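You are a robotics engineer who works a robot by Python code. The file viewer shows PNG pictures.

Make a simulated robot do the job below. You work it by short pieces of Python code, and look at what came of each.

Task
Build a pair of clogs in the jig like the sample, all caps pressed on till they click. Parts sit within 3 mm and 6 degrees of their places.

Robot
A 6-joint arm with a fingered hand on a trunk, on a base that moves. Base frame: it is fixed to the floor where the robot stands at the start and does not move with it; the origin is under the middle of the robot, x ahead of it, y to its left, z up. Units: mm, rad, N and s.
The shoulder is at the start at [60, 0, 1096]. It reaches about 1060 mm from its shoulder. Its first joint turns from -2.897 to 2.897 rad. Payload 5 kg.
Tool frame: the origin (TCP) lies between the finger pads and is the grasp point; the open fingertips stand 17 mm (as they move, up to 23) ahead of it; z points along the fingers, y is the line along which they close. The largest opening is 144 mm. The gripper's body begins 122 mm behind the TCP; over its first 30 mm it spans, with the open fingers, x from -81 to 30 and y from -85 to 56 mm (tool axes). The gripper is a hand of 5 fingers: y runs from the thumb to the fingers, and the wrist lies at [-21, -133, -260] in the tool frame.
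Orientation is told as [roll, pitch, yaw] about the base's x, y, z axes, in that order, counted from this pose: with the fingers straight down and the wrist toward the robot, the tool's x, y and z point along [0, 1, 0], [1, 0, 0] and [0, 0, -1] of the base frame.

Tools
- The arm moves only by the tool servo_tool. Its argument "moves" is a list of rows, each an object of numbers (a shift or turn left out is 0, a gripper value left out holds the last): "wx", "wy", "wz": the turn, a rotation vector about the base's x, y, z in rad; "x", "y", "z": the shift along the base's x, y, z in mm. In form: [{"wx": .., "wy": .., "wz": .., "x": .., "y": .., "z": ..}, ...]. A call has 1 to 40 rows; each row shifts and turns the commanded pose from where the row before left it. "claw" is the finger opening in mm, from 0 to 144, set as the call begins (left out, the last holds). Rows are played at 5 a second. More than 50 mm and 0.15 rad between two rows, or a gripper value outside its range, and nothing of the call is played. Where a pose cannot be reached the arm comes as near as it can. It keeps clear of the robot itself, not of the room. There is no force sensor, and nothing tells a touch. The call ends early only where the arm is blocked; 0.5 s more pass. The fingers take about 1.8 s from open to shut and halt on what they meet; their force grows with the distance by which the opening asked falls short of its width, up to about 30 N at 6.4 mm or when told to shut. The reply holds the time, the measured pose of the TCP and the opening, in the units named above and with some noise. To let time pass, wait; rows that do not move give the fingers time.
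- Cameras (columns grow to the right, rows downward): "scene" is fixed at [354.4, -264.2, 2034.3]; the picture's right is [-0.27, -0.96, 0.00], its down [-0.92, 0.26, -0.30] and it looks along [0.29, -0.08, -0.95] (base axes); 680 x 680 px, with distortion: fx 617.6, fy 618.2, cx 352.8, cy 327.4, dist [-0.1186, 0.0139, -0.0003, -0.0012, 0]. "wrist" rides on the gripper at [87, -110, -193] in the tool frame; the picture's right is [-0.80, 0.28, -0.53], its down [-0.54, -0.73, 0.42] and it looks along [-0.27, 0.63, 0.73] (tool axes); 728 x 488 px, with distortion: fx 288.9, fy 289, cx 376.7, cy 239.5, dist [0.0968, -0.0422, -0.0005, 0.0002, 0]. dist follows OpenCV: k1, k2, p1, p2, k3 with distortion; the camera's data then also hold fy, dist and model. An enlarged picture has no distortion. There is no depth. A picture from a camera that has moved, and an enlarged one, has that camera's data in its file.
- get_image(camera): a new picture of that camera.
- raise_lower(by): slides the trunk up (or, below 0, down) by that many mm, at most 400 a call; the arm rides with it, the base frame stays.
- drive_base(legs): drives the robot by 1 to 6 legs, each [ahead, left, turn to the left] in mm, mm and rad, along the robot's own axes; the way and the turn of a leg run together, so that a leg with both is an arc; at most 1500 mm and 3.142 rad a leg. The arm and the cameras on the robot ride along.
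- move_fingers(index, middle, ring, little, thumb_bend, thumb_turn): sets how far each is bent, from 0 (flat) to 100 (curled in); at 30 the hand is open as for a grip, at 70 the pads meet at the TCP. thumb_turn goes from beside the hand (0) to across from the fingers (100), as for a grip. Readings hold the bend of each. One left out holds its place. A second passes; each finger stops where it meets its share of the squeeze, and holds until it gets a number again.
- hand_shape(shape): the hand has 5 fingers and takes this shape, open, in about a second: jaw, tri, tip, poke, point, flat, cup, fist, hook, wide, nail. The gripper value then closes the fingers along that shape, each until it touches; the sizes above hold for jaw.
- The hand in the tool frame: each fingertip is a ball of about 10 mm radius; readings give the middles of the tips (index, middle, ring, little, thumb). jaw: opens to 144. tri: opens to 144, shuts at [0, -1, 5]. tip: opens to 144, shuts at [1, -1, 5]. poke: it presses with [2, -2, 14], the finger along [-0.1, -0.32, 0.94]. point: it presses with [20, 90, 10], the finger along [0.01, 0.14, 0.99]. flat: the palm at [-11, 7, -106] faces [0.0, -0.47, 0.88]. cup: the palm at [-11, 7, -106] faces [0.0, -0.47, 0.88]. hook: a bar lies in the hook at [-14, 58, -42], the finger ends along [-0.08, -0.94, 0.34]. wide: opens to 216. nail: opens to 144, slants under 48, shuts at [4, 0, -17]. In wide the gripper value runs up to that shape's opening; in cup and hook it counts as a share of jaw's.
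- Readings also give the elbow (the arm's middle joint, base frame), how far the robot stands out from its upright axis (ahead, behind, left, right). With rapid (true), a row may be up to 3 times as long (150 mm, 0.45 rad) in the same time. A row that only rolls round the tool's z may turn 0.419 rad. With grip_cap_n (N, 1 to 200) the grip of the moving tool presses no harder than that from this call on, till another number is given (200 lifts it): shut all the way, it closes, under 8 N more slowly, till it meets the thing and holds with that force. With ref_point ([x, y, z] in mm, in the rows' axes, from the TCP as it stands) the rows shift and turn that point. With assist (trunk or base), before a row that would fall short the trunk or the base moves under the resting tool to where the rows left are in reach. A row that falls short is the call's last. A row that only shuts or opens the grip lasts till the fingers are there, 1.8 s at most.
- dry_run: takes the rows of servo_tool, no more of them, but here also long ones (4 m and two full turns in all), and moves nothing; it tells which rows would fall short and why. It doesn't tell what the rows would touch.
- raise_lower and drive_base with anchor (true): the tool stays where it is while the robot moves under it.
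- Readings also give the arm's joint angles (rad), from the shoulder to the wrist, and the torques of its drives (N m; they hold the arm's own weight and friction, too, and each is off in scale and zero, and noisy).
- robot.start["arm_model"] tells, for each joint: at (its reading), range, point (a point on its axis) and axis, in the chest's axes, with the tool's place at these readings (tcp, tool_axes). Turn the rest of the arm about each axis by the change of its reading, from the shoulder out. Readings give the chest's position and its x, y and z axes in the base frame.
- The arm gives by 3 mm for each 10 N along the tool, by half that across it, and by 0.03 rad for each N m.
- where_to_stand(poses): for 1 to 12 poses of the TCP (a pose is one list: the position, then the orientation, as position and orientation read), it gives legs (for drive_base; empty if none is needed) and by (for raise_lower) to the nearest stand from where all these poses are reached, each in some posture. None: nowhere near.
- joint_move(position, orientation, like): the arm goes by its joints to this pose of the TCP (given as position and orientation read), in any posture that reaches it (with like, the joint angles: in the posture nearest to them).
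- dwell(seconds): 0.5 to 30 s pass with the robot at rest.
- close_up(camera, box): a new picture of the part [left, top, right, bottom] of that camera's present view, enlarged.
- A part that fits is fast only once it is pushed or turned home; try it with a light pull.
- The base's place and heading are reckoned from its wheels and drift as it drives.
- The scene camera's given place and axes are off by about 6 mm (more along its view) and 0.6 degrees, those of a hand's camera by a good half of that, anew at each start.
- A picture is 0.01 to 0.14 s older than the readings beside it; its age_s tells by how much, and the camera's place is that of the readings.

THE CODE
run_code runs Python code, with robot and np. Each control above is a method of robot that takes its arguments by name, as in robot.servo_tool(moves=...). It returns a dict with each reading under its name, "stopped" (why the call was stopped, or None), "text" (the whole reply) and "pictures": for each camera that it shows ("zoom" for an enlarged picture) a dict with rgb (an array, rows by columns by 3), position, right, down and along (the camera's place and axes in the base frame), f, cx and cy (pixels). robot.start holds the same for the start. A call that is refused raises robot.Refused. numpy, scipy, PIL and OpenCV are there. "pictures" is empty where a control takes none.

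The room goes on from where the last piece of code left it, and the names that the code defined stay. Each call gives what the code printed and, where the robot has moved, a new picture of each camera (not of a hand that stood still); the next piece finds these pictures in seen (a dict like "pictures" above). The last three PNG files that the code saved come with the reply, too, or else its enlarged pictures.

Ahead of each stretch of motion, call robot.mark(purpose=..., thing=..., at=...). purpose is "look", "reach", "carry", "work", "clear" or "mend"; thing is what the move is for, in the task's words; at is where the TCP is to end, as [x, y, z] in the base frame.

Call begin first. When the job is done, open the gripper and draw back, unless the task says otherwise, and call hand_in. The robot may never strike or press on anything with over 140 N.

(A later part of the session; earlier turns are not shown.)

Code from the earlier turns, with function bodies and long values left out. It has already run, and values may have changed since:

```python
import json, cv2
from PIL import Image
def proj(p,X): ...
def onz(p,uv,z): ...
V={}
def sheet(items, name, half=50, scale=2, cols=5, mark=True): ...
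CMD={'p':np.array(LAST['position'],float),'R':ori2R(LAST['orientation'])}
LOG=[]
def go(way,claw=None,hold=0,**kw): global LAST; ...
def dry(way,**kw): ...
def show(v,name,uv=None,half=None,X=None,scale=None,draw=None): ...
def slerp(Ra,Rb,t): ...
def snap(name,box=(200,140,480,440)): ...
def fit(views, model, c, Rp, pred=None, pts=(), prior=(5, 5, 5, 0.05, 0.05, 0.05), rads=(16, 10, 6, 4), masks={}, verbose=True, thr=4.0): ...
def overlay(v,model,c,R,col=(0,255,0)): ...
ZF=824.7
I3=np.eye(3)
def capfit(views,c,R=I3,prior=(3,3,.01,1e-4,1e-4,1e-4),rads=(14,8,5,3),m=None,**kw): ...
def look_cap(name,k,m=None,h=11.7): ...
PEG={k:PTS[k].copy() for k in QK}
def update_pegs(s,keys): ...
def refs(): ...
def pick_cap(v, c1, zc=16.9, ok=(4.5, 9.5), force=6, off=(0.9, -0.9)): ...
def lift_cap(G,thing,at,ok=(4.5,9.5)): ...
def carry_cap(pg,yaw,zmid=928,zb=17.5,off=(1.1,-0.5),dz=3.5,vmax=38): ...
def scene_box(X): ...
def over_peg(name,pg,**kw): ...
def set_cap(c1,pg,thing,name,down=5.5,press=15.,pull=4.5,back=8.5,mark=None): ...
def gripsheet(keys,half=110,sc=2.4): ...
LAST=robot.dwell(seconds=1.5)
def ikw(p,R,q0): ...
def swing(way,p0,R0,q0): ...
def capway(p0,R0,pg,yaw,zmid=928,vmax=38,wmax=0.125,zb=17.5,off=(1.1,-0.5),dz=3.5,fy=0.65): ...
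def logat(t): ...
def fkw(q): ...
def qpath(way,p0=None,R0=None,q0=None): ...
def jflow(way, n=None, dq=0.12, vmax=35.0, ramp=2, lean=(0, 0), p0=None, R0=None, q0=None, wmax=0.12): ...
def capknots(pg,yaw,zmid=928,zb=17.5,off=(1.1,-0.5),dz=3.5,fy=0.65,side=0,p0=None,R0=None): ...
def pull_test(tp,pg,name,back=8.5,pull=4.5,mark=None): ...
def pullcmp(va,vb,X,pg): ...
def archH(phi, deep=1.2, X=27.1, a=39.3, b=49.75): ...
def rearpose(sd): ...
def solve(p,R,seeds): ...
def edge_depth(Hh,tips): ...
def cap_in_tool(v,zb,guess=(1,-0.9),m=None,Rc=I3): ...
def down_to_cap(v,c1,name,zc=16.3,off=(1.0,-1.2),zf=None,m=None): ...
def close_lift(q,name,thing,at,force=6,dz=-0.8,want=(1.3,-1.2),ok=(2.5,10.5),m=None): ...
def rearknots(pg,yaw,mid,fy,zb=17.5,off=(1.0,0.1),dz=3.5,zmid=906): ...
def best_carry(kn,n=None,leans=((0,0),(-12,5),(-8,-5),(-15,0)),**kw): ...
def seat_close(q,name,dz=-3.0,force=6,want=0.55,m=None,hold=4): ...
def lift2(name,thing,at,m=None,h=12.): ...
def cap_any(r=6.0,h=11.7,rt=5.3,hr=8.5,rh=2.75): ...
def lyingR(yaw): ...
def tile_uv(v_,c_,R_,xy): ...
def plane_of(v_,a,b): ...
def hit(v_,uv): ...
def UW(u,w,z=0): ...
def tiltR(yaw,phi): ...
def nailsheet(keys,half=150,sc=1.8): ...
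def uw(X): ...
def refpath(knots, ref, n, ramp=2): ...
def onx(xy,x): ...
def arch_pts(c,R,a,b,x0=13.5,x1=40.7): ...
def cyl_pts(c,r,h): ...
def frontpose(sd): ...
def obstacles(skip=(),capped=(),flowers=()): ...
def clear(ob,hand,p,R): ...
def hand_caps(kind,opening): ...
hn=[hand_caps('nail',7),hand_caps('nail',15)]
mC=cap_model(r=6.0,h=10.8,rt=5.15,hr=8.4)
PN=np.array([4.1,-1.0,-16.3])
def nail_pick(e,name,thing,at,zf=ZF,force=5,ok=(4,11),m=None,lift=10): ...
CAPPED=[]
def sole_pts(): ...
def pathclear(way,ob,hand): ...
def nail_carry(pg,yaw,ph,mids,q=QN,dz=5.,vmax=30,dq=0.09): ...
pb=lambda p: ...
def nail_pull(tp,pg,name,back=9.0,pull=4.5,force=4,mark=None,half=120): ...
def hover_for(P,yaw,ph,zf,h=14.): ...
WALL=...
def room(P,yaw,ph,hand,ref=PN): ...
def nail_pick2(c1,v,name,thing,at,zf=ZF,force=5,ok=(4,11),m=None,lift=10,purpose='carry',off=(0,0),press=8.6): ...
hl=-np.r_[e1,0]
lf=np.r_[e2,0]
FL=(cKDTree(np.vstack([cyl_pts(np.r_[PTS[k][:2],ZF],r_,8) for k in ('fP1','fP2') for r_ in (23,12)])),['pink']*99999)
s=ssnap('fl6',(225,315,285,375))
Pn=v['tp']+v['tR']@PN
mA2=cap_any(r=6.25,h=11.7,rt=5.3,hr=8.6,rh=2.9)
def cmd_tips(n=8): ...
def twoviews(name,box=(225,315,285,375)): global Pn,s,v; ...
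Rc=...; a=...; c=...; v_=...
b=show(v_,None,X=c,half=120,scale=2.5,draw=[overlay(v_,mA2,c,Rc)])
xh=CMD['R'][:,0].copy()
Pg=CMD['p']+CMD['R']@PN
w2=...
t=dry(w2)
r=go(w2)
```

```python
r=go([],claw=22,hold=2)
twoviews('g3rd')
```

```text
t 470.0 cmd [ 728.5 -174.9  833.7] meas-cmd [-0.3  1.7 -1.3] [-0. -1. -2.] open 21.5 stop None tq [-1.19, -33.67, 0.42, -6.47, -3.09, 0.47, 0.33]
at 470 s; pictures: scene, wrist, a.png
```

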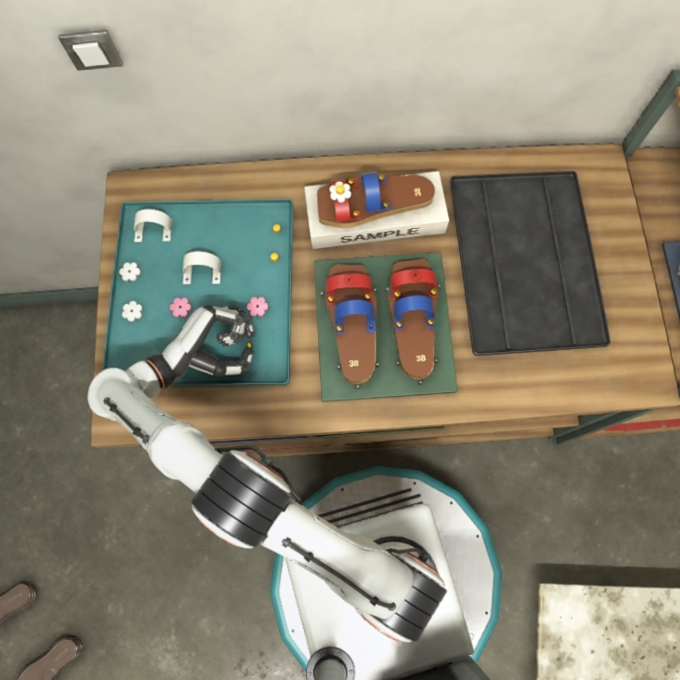

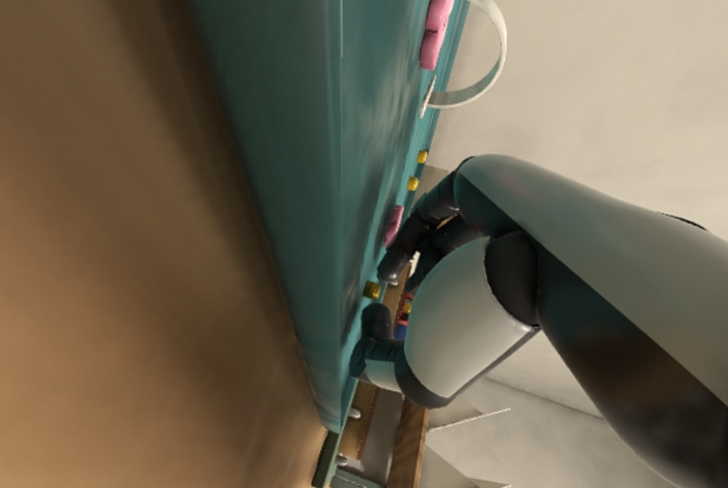

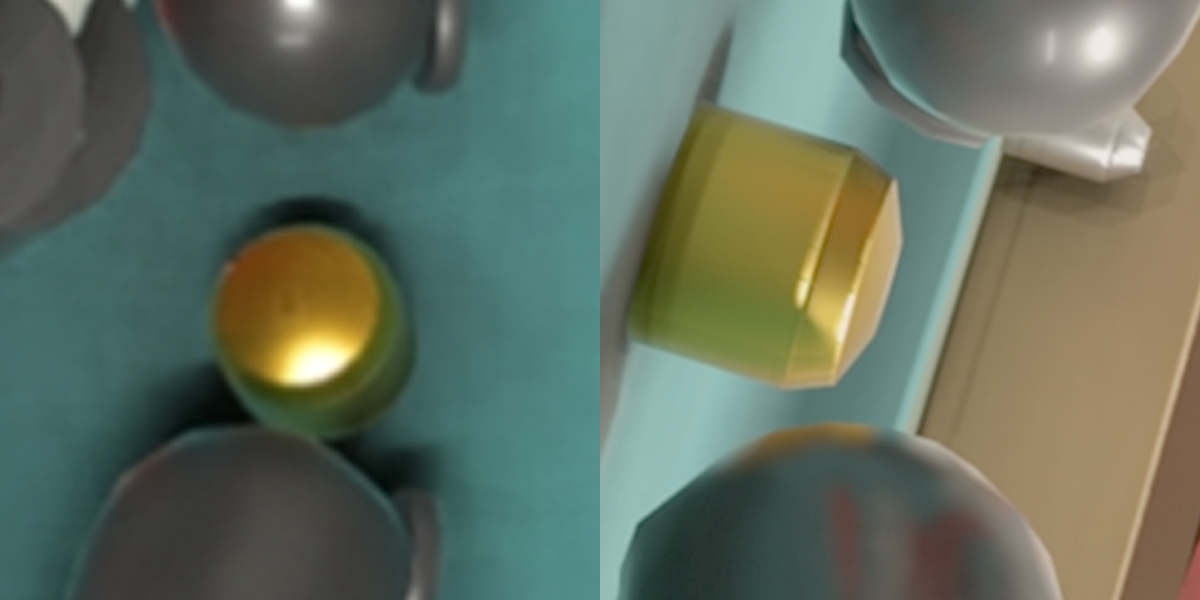

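```python
us=proj(s,Pn)[0];c3=onz(s,us+(np.array([298,306.])-300)/5,ZF+10.8);c3[2]=ZF;print(c3,uw(c3))
pg=PEG['qL_rr'];ob=obstacles(skip=('qL_rr',),capped=CAPPED)
for yaw in (-101,-103,-105):
  for ph in (0,-2,-4):
    R=tiltR(yaw,ph);print(yaw,ph,[clear(ob,hn[0],pg+[0,0,-8.5+10+dz]-R@PN,R) for dz in (0,6,14)])
YW=-103;P1=CMD['p']+CMD['R']@PN;Pc=c3+[0.5,-0.5,0]
robot.mark(purpose='reach',thing='gold cap',at=list(map(float,Pc+[0,0,10]-tiltR(YW,0)@PN)))
way=refpath([(P1,-15,62,0),(P1+[0,0,8],-16,54,0.45),(Pc+[0,0,27],-35,28,1.3),(Pc+[0,0,26],-70,8,1.4),(Pc+[0,0,23.5],YW,0,1.2)],PN,19)
t=dry(way);assert t.startswith('every'),t
print([clear(FL,hn[1],w[0],w[1])[0] for w in way],[round(float(((hn[1][0]@w[1].T+w[0])[:,2]-hn[1][1]).min()-ZF),1) for w in way])
go(way)
v=snap('g3u',(300,240,430,360))
c1,_=capfit([v],c3,rads=(20,14,8,5,3))
show(v,'a',X=c1+[0,0,6],half=130,draw=[overlay(v,mC,c1,I3)])
print(c1+[0,0,10]-(v['tp']+v['tR']@PN))
```

```text
[ 731.2  -158.49  824.7 ] [ -6.7  64.3 824.7]
-101 0 [(-0.8, 'iprox', 'blueR'), (-0.2, 'iPIP', 'blueR'), (2.9, 'tprox', 'blueL')]
-101 -2 [(-0.8, 'iPIP', 'blueR'), (-0.0, 'iPIP', 'blueR'), (3.6, 'tprox', 'blueL')]
-101 -4 [(-0.5, 'iPIP', 'blueR'), (0.3, 'iPIP', 'blueR'), (4.2, 'tprox', 'blueL')]
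-103 0 [(-0.3, 'iPIP', 'blueR'), (-0.0, 'iPIP', 'blueR'), (1.3, 'tprox', 'blueL')]
-103 -2 [(0.7, 'iPIP', 'blueR'), (1.0, 'iPIP', 'blueR'), (2.1, 'tprox', 'blueL')]
-103 -4 [(1.6, 'iPIP', 'blueR'), (2.0, 'iPIP', 'blueR'), (2.8, 'tprox', 'blueL')]
-105 0 [(-0.2, 'tprox', 'blueL'), (-0.1, 'tprox', 'blueL'), (-0.2, 'tprox', 'blueL')]
-105 -2 [(1.0, 'tprox', 'blueL'), (0.8, 'tprox', 'blueL'), (0.6, 'tprox', 'blueL')]
-105 -4 [(2.0, 'imid', 'qR_rl'), (1.7, 'tprox', 'blueL'), (1.3, 'tprox', 'blueL')]
[12.4, 14.2, 14.9, 15.1, 15.3, 15.9, 17.0, 17.3, 17.8, 19.5, 22.6, 25.2, 28.9, 33.1, 37.4, 41.9, 46.3, 50.0, 51.0] [4.5, 9.2, 11.7, 13.8, 15.7, 16.8, 17.4, 17.5, 17.4, 17.3, 17.1, 16.9, 16.6, 16.4, 16.0, 15.5, 14.9, 14.3, 14.0]
t 474.3 cmd [ 727.5 -159.   831.9] meas-cmd [-0.5  0.1 -0.3] [-4.  4.  1.] open 21.5 stop None tq [-2.14, -32.37, -0.07, -6.93, -1.99, 0.37, 0.1]
fit [ 730.94 -159.89  824.7 ] rpy [ 0. -0. -0.] n [59] inl 0.69 sd [0.08 0.09 0.01] [0.01 0.01 0.01]
[ -0.27  -1.5  -12.75]
at 474 s; pictures: scene, wrist, a.png
```

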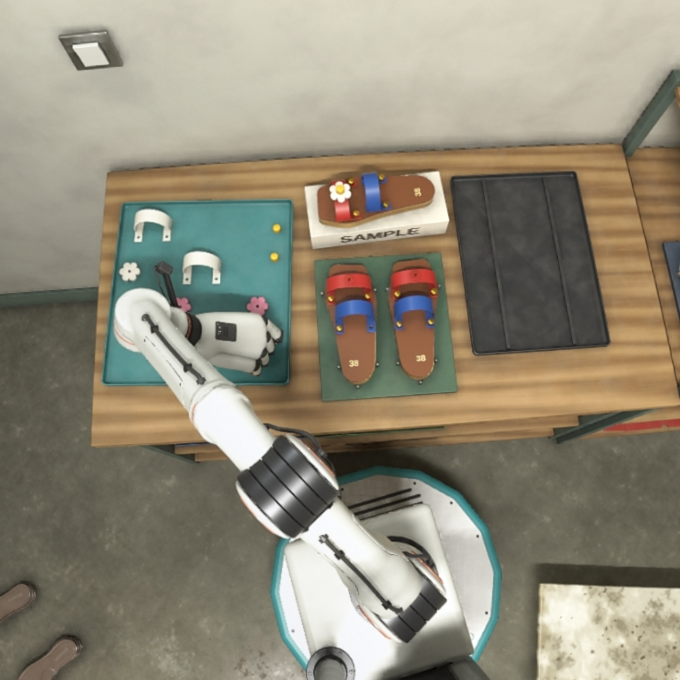

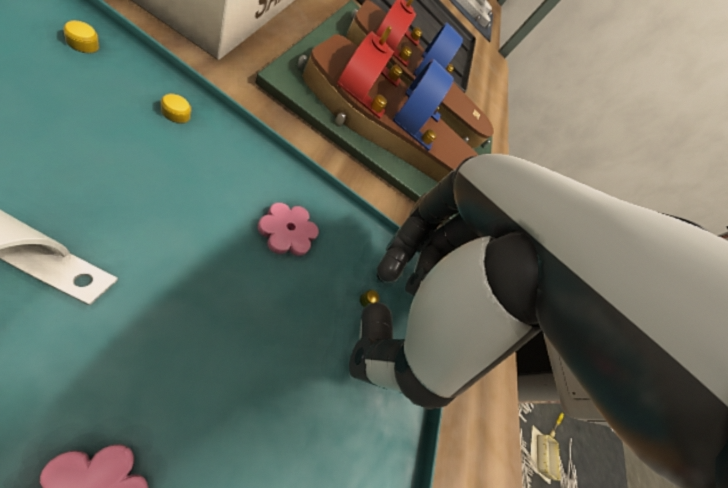

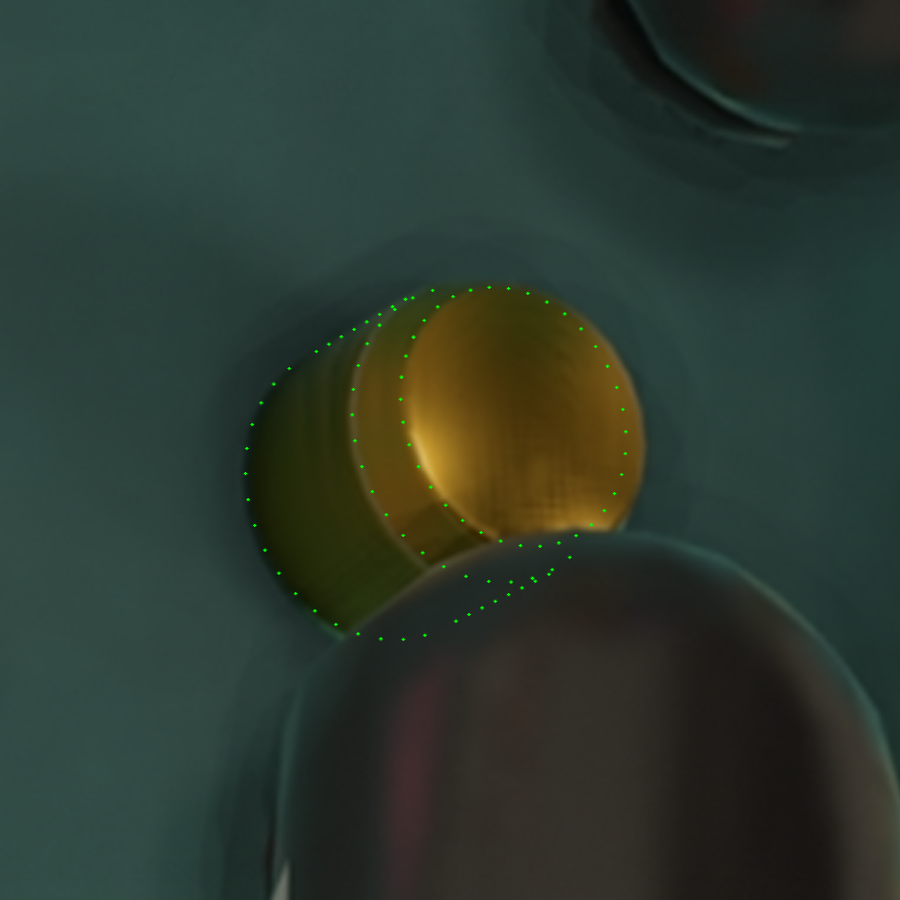

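```python
vs=snap('side1',(330,0,480,160))
ims=[]
for k in ('qL_fl','qL_fr','qR_fl','qR_fr','qL_rl','qL_rr','qR_rl','qR_rr'):
    X=PEG[k]+[0,0,-4];d=np.linalg.norm(X-vs['position']);half=int(55*330/d)
    im=show(vs,None,X=X,half=half,scale=150/half);im=cv2.resize(im,(300,300));cv2.putText(im,k,(4,16),0,0.55,(255,255,0),1);ims.append(im)
Image.fromarray((255*(np.vstack([np.hstack(ims[:4]),np.hstack(ims[4:])])/255.)**0.7).astype(np.uint8)).save('a.png')
Image.fromarray(vs['rgb']).save('b.png')
```

```text
at 474 s; pictures: a.png, b.png
```

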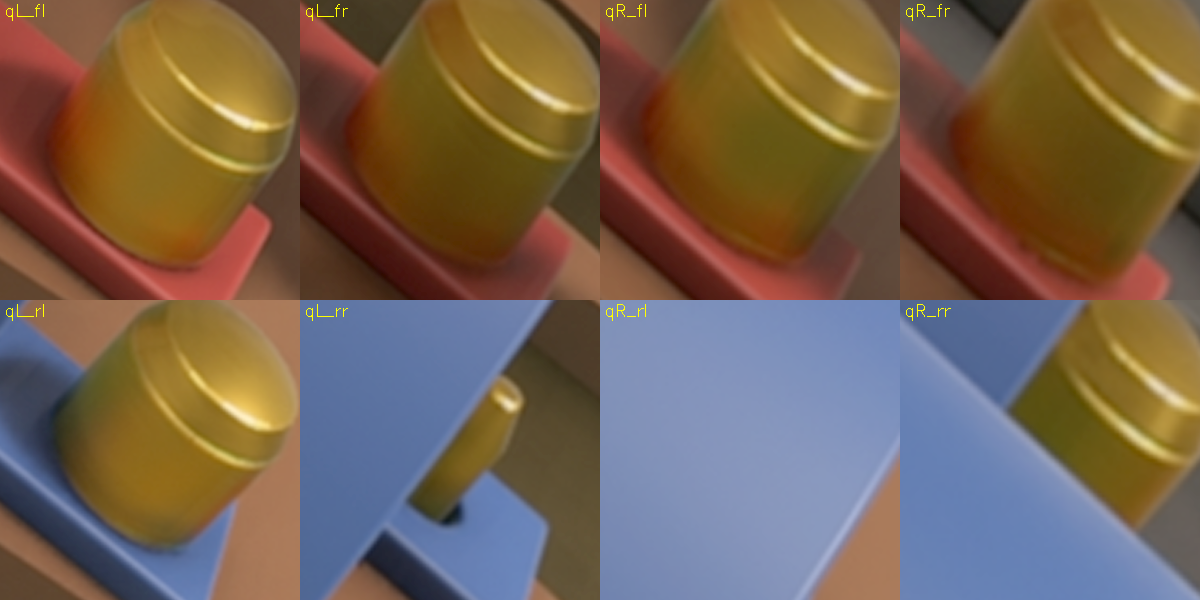

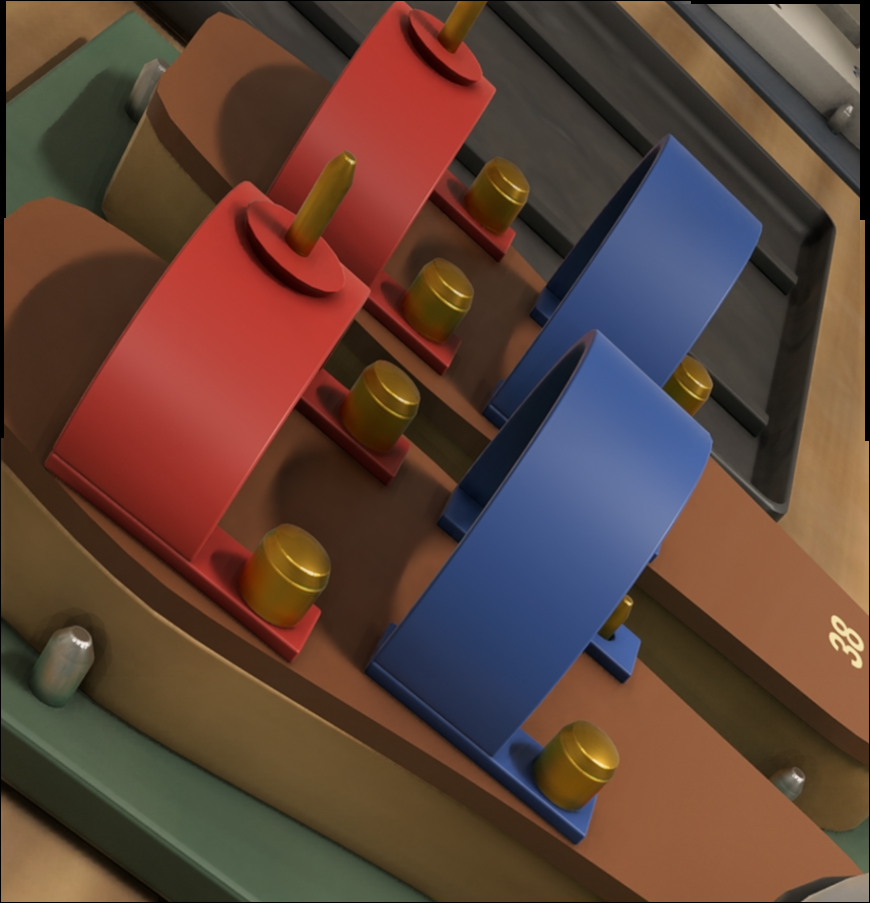

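```python
d=c1-(v['tp']+v['tR']@PN);G=CMD['p']+[d[0],d[1],0]-CMD['R'][:,0]*0.2;G[2]=ZF-8.3
r=go([(G+[0,0,10],None,5),(G+[0,0,3],None,3),(G,None,1.5)])
r=go([],claw=0,grip_cap_n=5,hold=3);print(r['fingertips'][0],r['fingertips'][4])
snap('g3va',(310,250,440,350))
r=go([(G+[0,0,-2.2],None,1.5)])
snap('g3vb',(310,250,440,350));nailsheet(['g3va','g3vb','q2a','g8pa'])
```

```text
t 476.1 cmd [ 727.  -160.5  816.4] meas-cmd [-0.7  1.2  1.1] [-7.  3.  6.] open 22.9 stop None tq [-2.61, -29.48, 0.07, -6.49, -1.24, 0.29, -0.06]
t 477.1 cmd [ 727.  -160.5  816.4] meas-cmd [-1.1  0.8  0.9] [-7.  3.  6.] open 12.2 stop None tq [-2.46, -30.01, 0.34, -6.18, -1.39, 0.33, -0.05]
[4.3, 14.7, -16.9] [3.3, -16.8, -18.9]
t 478.1 cmd [ 727.  -160.5  814.2] meas-cmd [-1.7  1.6  1.3] [-5.  1.  7.] open 11.1 stop None tq [-1.93, -27.46, 0.8, -5.47, -0.61, 0.28, -0.1]
at 478 s; pictures: scene, wrist, cmp.png
```

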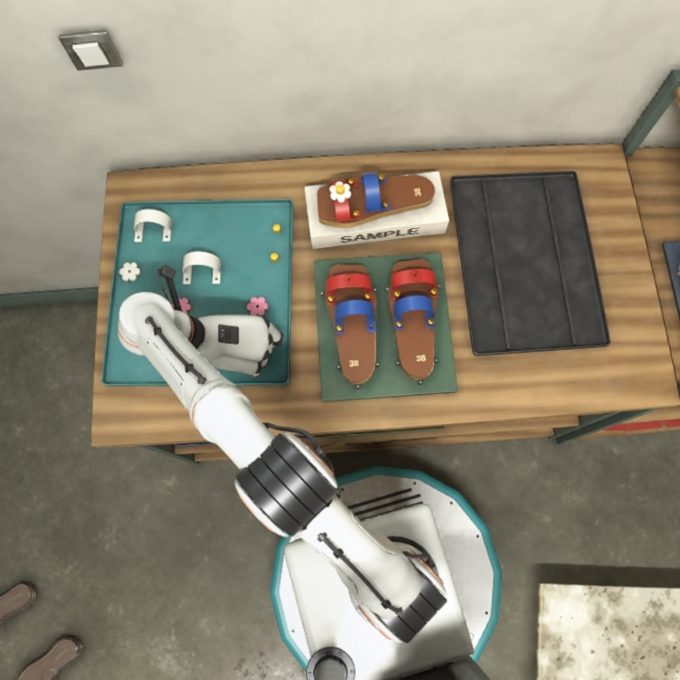

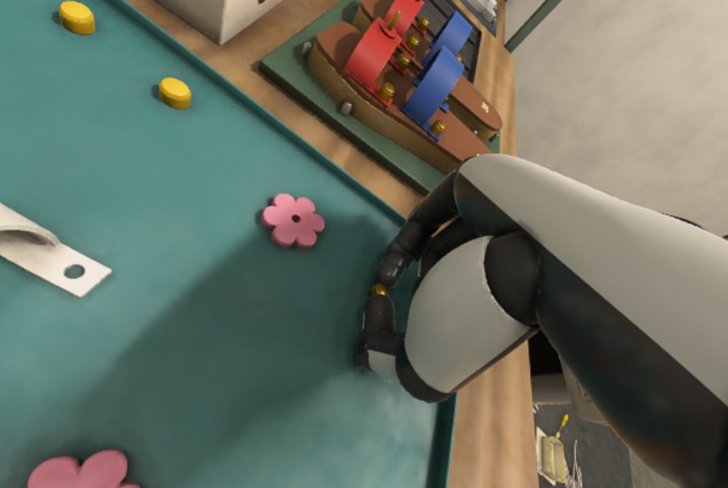

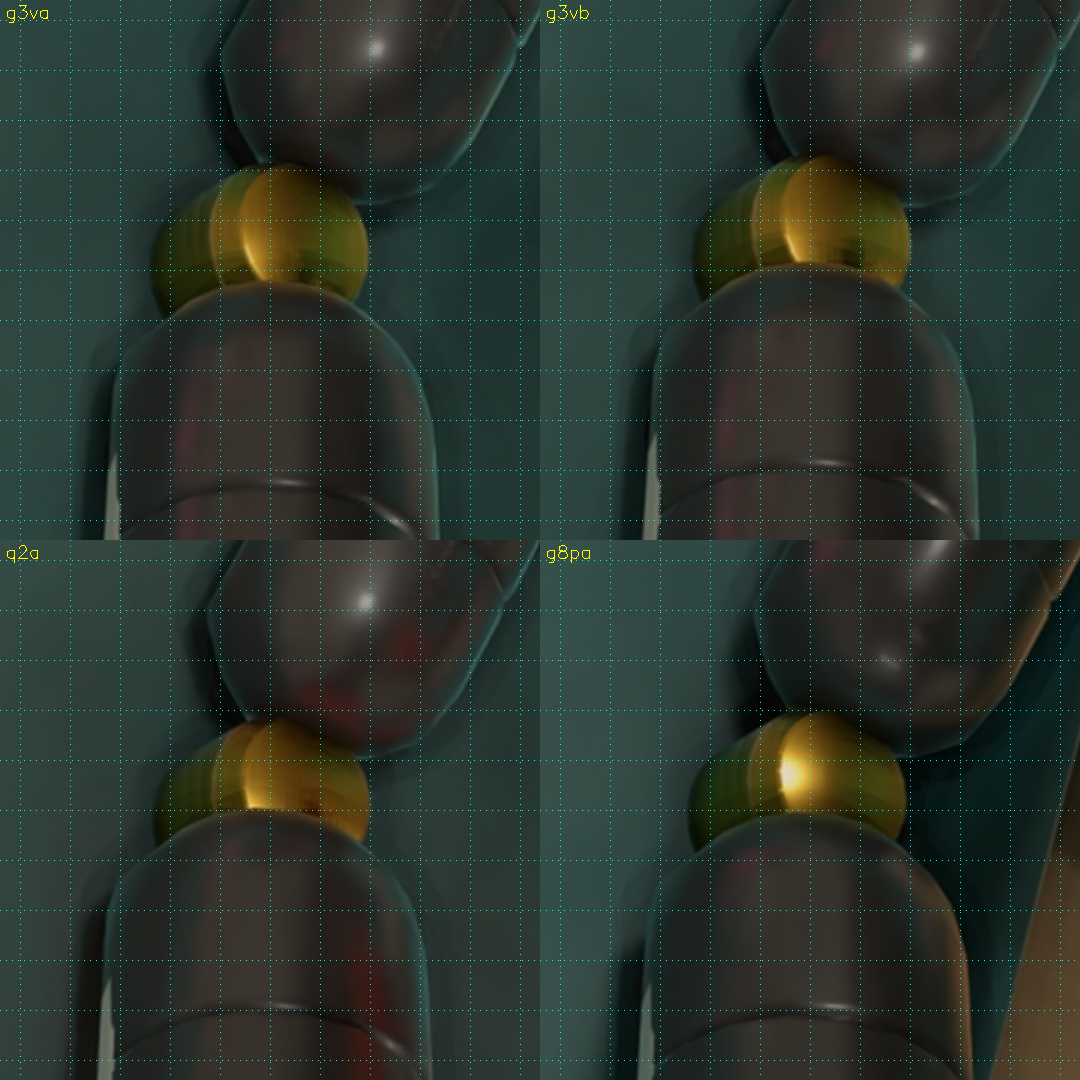

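```python
robot.mark(purpose='carry',thing='gold cap for the left clog',at=list(map(float,pg+[-4,0,-14.8])))
r=go([(G+[0,0,9],None,5.6)],grip_cap_n=3);print(r['fingertips'][0],r['fingertips'][4])
vb=snap('g3vc',(310,250,440,350));print(cap_in_tool(vb,-6.3,guess=PN[:2]))
nailsheet(['g3vb','g3vc','q2b','g8pb'])
```

```text
t 478.9 cmd [ 727.  -160.5  825.4] meas-cmd [ 0.3  2.1 -2.2] [-2.  4.  7.] open 7.6 stop None tq [-1.5, -31.24, 0.02, -7.86, -2.05, 0.45, 0.14]
[4.0, 14.0, -16.1] [2.6, -15.2, -17.4]
[ 5.09 -0.4  -6.3 ]
at 479 s; pictures: scene, wrist, cmp.png
```

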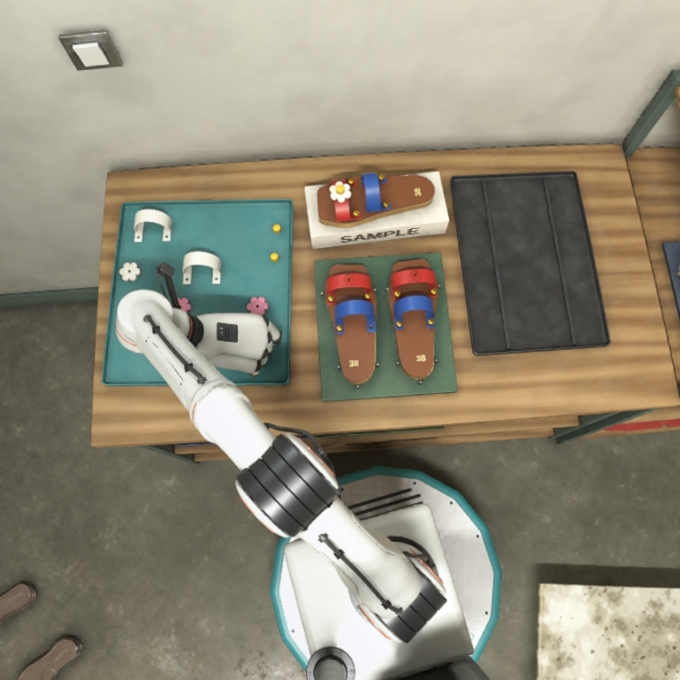

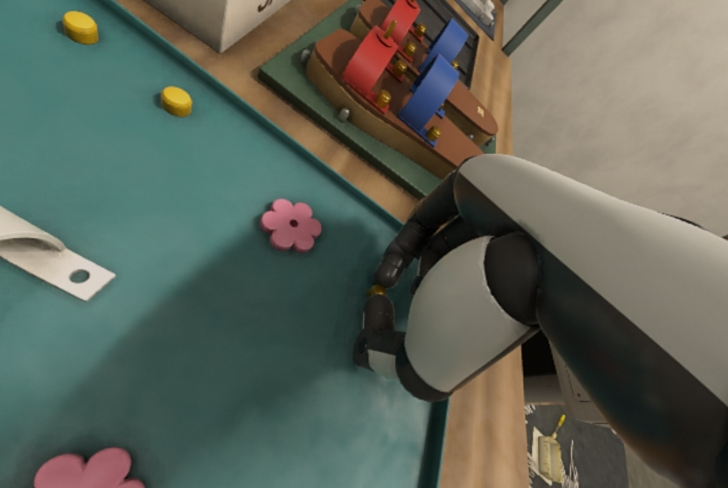

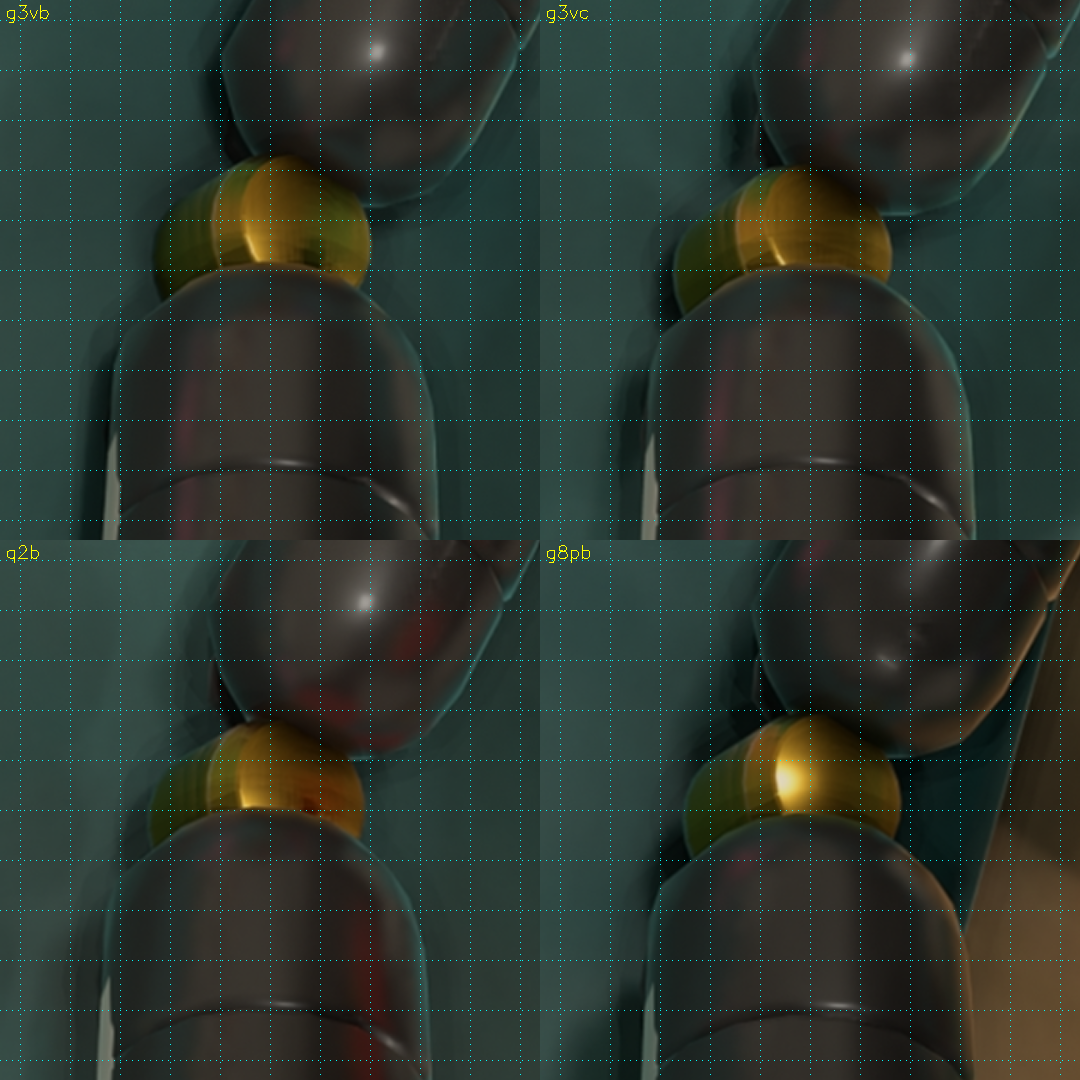

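```python
for L in LOG:
    if 338<L[0]<358: print(L[0],L[1].round(1),L[3].round(1),L[6])
for k in ('q2a','q2b','q3','g8pa','g8pb','g7qa','g7qb','g3va','g3vb','g3vc'):
    v_=V[k];print(k,cap_in_tool(v_,-6.3,guess=PN[:2]).round(2),v_['tips'][0],v_['tips'][4])
Image.fromarray(vb['rgb']).save('a.png')
```

```text
339.6 [ 763.2 -105.3  832.5] [-0.8  0.3  0.1] [-2.11, -37.59, 0.5, -7.72, -3.52, 0.13, 0.36]
345.0 [762.2 -89.2 833.2] [0.2 1.9 0.7] [-0.99, -36.62, 0.46, -7.74, -1.74, 0.22, 0.07]
346.4 [762.7 -89.4 817.5] [-1.2  1.5  0.7] [-2.37, -35.49, 0.34, -7.84, -1.67, 0.25, 0.01]
348.5 [762.7 -89.4 817.5] [-1.   1.7  0.6] [-1.9, -35.5, 0.11, -7.21, -1.69, 0.28, 0.02]
349.4 [762.7 -89.4 827.5] [1.4 1.8 0.3] [-0.75, -35.83, 0.18, -7.71, -1.77, 0.35, 0.05]
353.3 [ 700.  -340.6  871.1] [-1.1  0.4 -0.8] [-2.38, -25.97, -0.02, -8.45, -2.48, 0.25, 0.17]
354.8 [ 699.7 -341.1  860.7] [-1.8  0.3  0.4] [-0.56, -26.52, 0.86, -7.6, -2.08, 0.43, 0.04]
356.4 [ 699.7 -341.1  851.2] [-0.4  0.5  6.1] [-0.83, -19.42, 0.16, -3.28, -0.25, -0.06, -0.1]
357.3 [ 699.7 -341.1  857. ] [ 0.2 -0.3  1.7] [-1.84, -23.9, 0.76, -6.26, -1.17, 0.16, -0.11]
q2a [ 3.83  0.04 -6.3 ] [  4.5  13.4 -15.8] [  2.6 -15.9 -18.1]
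q2b [ 4.01 -0.3  -6.3 ] [  4.5  13.4 -15.8] [  2.6 -15.9 -18.1]
q3 [ 4.    0.07 -6.3 ] [  4.5  13.4 -15.8] [  2.6 -15.3 -17.6]
g8pa [ 4.13  0.52 -6.29] [  4.5  13.6 -16.6] [  3.3 -16.4 -18.4]
g8pb [ 4.41  0.09 -6.3 ] [  3.8  14.  -15.8] [  3.3 -16.4 -18.4]
g7qa [ 3.69  0.14 -6.34] [  5.2  12.5 -15. ] [  2.8 -16.3 -17.8]
g7qb [ 4.37 -0.53 -6.27] [  5.2  12.5 -15. ] [  2.8 -16.3 -17.8]
g3va [ 4.37  0.82 -6.29] [  4.3  14.7 -16.9] [  3.3 -16.8 -18.9]
g3vb [ 4.43  1.25 -6.29] [  5.   14.  -16.4] [  2.7 -16.1 -19.1]
g3vc [ 5.09 -0.4  -6.3 ] [  4.   14.  -16.1] [  2.6 -15.2 -17.4]
at 479 s; pictures: a.png
```

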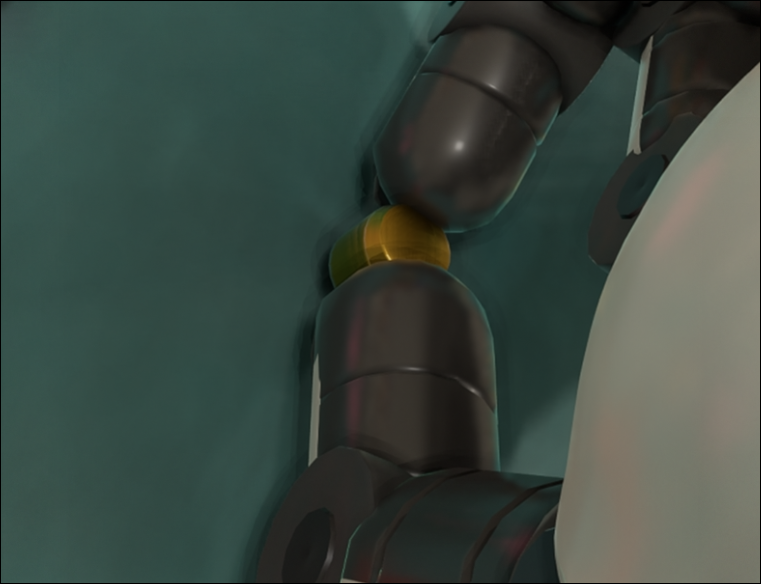

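```python
robot.mark(purpose='mend',thing='gold cap, slipping in the pinch',at=list(map(float,np.r_[CMD['p'][:2],817.5])))
r=go([(np.r_[CMD['p'][:2],818.6],None,2.5)])
r=go([],claw=15,hold=1)
v=snap('g3w',(300,240,430,360));c1,_=capfit([v],np.r_[(v['tp']+v['tR']@PN)[:2],ZF],rads=(20,14,8,5,3))
e=v['tR'].T@(c1-v['tp']);print(e,cap_in_tool(v,-5.5,guess=PN[:2]))
show(v,'a',X=c1+[0,0,6],half=130,draw=[overlay(v,mC,c1,I3)])
```

```text
t 479.9 cmd [ 727.  -160.5  818.6] meas-cmd [-1.7  0.8 -0.5] [-4.  2.  7.] open 8.7 stop None tq [-2.38, -31.54, 0.21, -7.43, -1.57, 0.37, 0.11]
t 481.1 cmd [ 727.  -160.5  818.6] meas-cmd [-1.4  1.8 -0.9] [-4.  2.  7.] open 14.8 stop None tq [-0.76, -31.11, 0.23, -7.9, -1.93, 0.49, 0.04]
fit [ 732.5  -160.13  824.7 ] rpy [ 0. -0. -0.] n [61] inl 0.7 sd [0.08 0.08 0.01] [0.01 0.01 0.01]
[ 5.93 -0.28 -7.2 ] [ 5.22  0.73 -5.5 ]
at 481 s; pictures: scene, wrist, a.png
```

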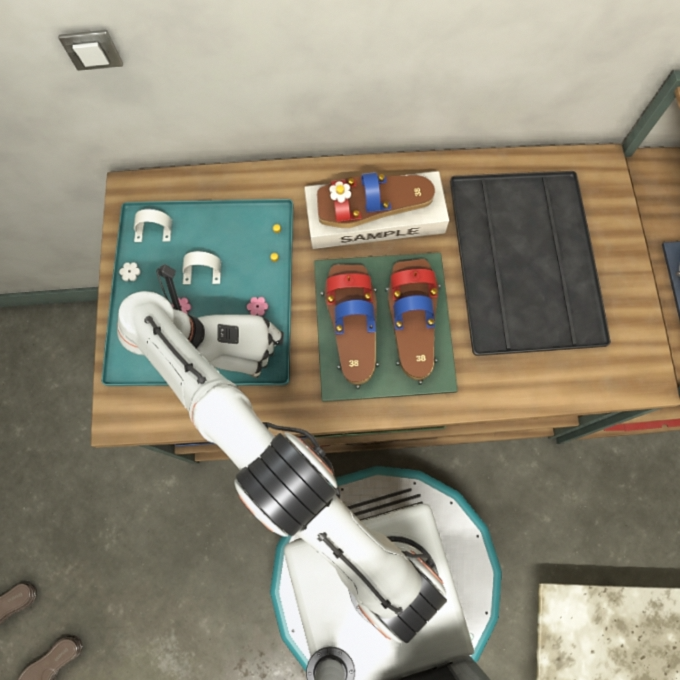

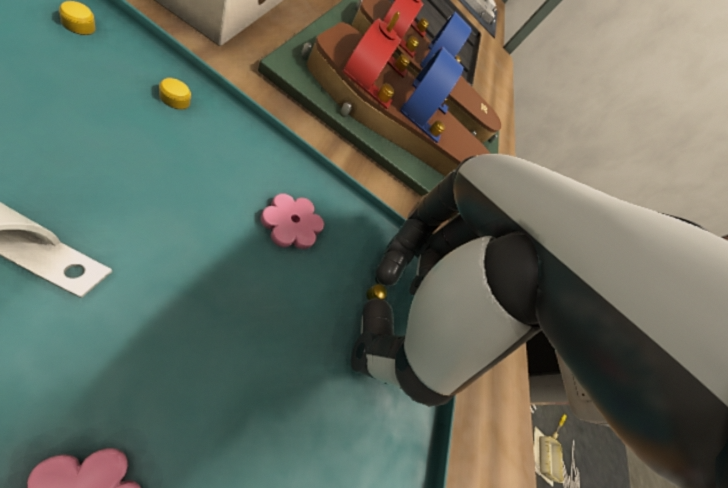

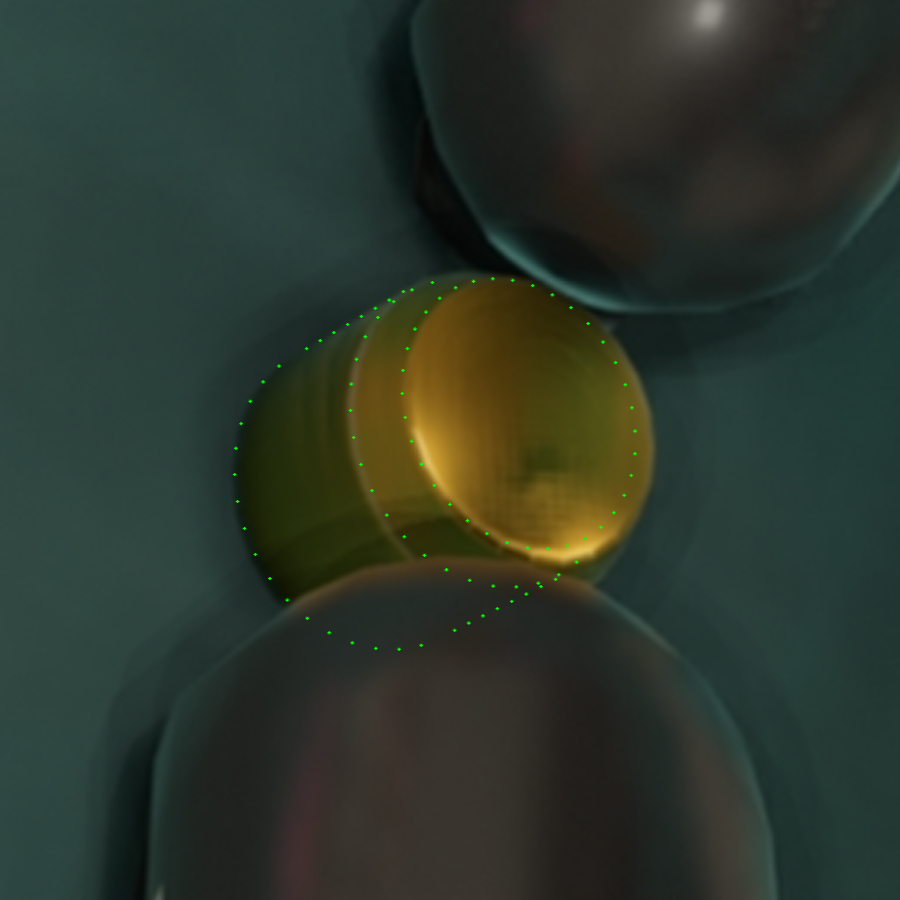

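```python
G=CMD['p']+CMD['R'][:,0]*1.75;r=go([(G,None,2),(np.r_[G[:2],817.6],None,1.5)])
r=go([],claw=0,grip_cap_n=5,hold=5);print(r['fingertips'][0],r['fingertips'][4])
va=snap('g3wa',(310,250,440,350));print(cap_in_tool(va,-6.3,guess=PN[:2]))
robot.mark(purpose='carry',thing='gold cap for the left clog',at=list(map(float,pg+[-4,0,-14.8])))
r=go([(CMD['p']+[0,0,9],None,4.5)]);print(r['fingertips'][0],r['fingertips'][4])
vb=snap('g3wb',(310,250,440,350));print(cap_in_tool(vb,-6.3,guess=PN[:2]))
nailsheet(['g3wa','g3wb','q2a','q2b'])
```

```text
t 481.7 cmd [ 728.7 -160.9  817.6] meas-cmd [-0.7  1.2 -0.1] [-4.  2.  7.] open 14.8 stop None tq [-1.06, -30.49, 0.47, -7.74, -1.91, 0.38, 0.07]
t 483.2 cmd [ 728.7 -160.9  817.6] meas-cmd [-0.7  0.8  0.2] [-7.  3.  6.] open 9.0 stop None tq [-2.44, -30.1, 0.03, -6.43, -1.17, 0.37, -0.06]
[3.8, 14.2, -16.5] [2.4, -14.9, -17.8]
[ 3.61  0.32 -6.29]
t 483.9 cmd [ 728.7 -160.9  826.6] meas-cmd [-0.7  1.4 -1.8] [-4.  4.  6.] open 8.2 stop None tq [-1.0, -30.55, 0.54, -6.98, -2.05, 0.43, 0.07]
[4.5, 13.9, -15.8] [3.7, -14.6, -18.1]
[ 4.06  1.16 -6.29]
at 484 s; pictures: scene, wrist, cmp.png
```

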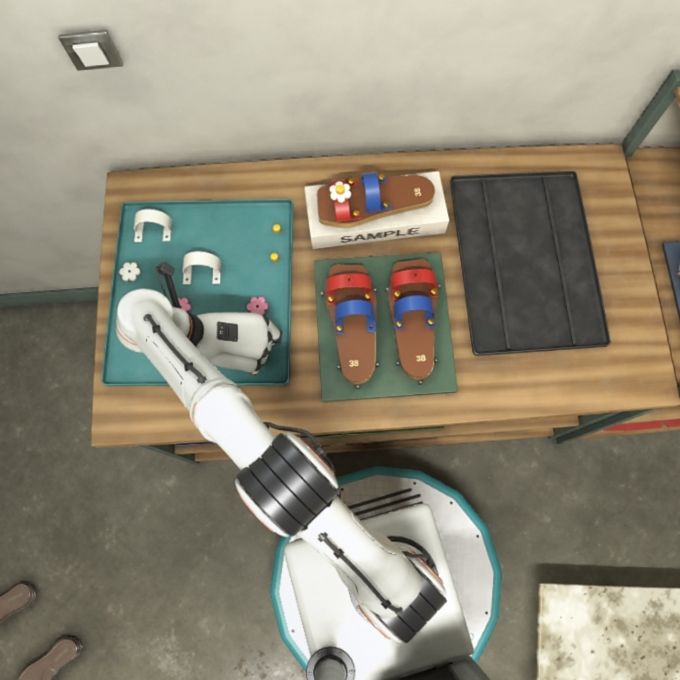

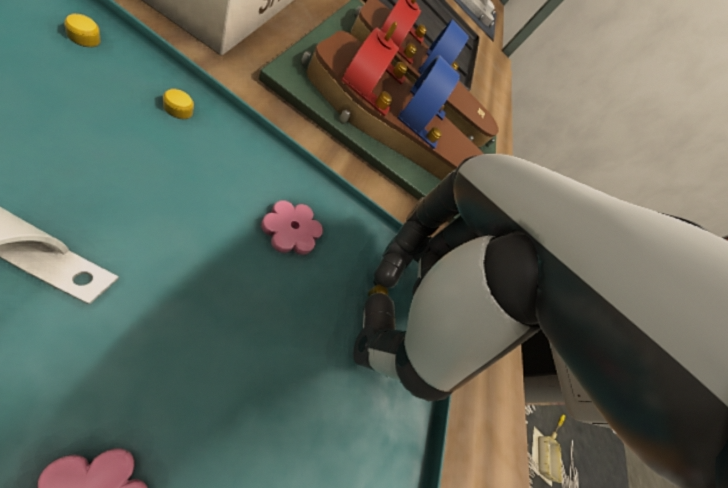

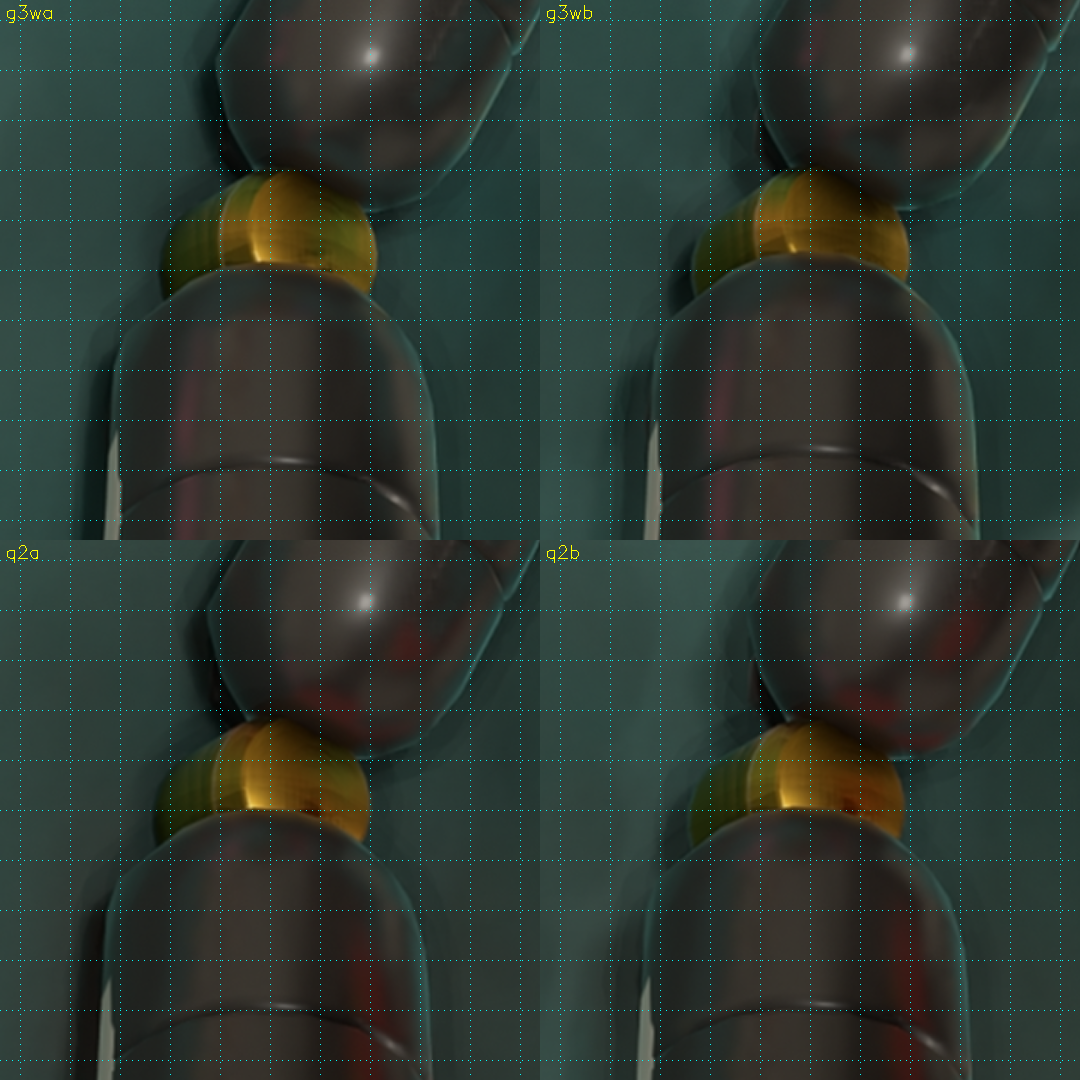

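```python
q=np.array([4.0,0.7,-6.0]);tR=tiltR(-103.5,-3.5);tp=pg+[0,0,5]-tR@q+[0.5,-0.6,0.7]
R0=CMD['R'];kn=[(np.array([712,-188,860.]),R0),(np.array([676,-285,884.]),slerp(R0,tR,0.5)),(tp+hl*15+lf*24+[0,0,6],tR,30),(tp,tR,12)]
way=jflow(kn,dq=0.12,vmax=42);pc=pathclear(way,ob,hn[0]);print(len(way),pc,min(clear(WALL,hn[0],w[0],w[1]) for w in way));assert min(pc[1][:-1])>3
t=dry(way);assert t.startswith('every'),t
go(way)
v=snap('lr1',(30,130,440,470))
sheet([('lr1',k) for k in ('Rbi','Lbo','Ltoe','Lho','Lbi','Rtoe')],'s',half=40,scale=3,cols=3)
snap('lr1g',(310,250,440,350));nailsheet(['g3wb','lr1g']);print(LAST['fingertips'])
```

```text
11 ((2.0, 'tprox', 'blueL'), [95.7, 77.4, 58.0, 41.4, 27.6, 21.8, 16.6, 15.8, 11.3, 5.8, 2.0]) (31.6, 'imid', 'wall')
t 487.1 cmd [ 689.1 -401.9  871.9] meas-cmd [-1.3  0.4 -0.7] [-3.  3.  0.] open 8.2 stop None tq [-1.93, -23.53, -0.14, -7.96, -2.69, 0.24, 0.1]
[[4.5, 13.9, -15.8], [-12.0, -4.3, -80.6], [-36.0, -7.2, -91.6], [-52.3, -8.7, -100.0], [3.7, -14.6, -18.1]]
at 487 s; pictures: scene, wrist, s.png, cmp.png
```

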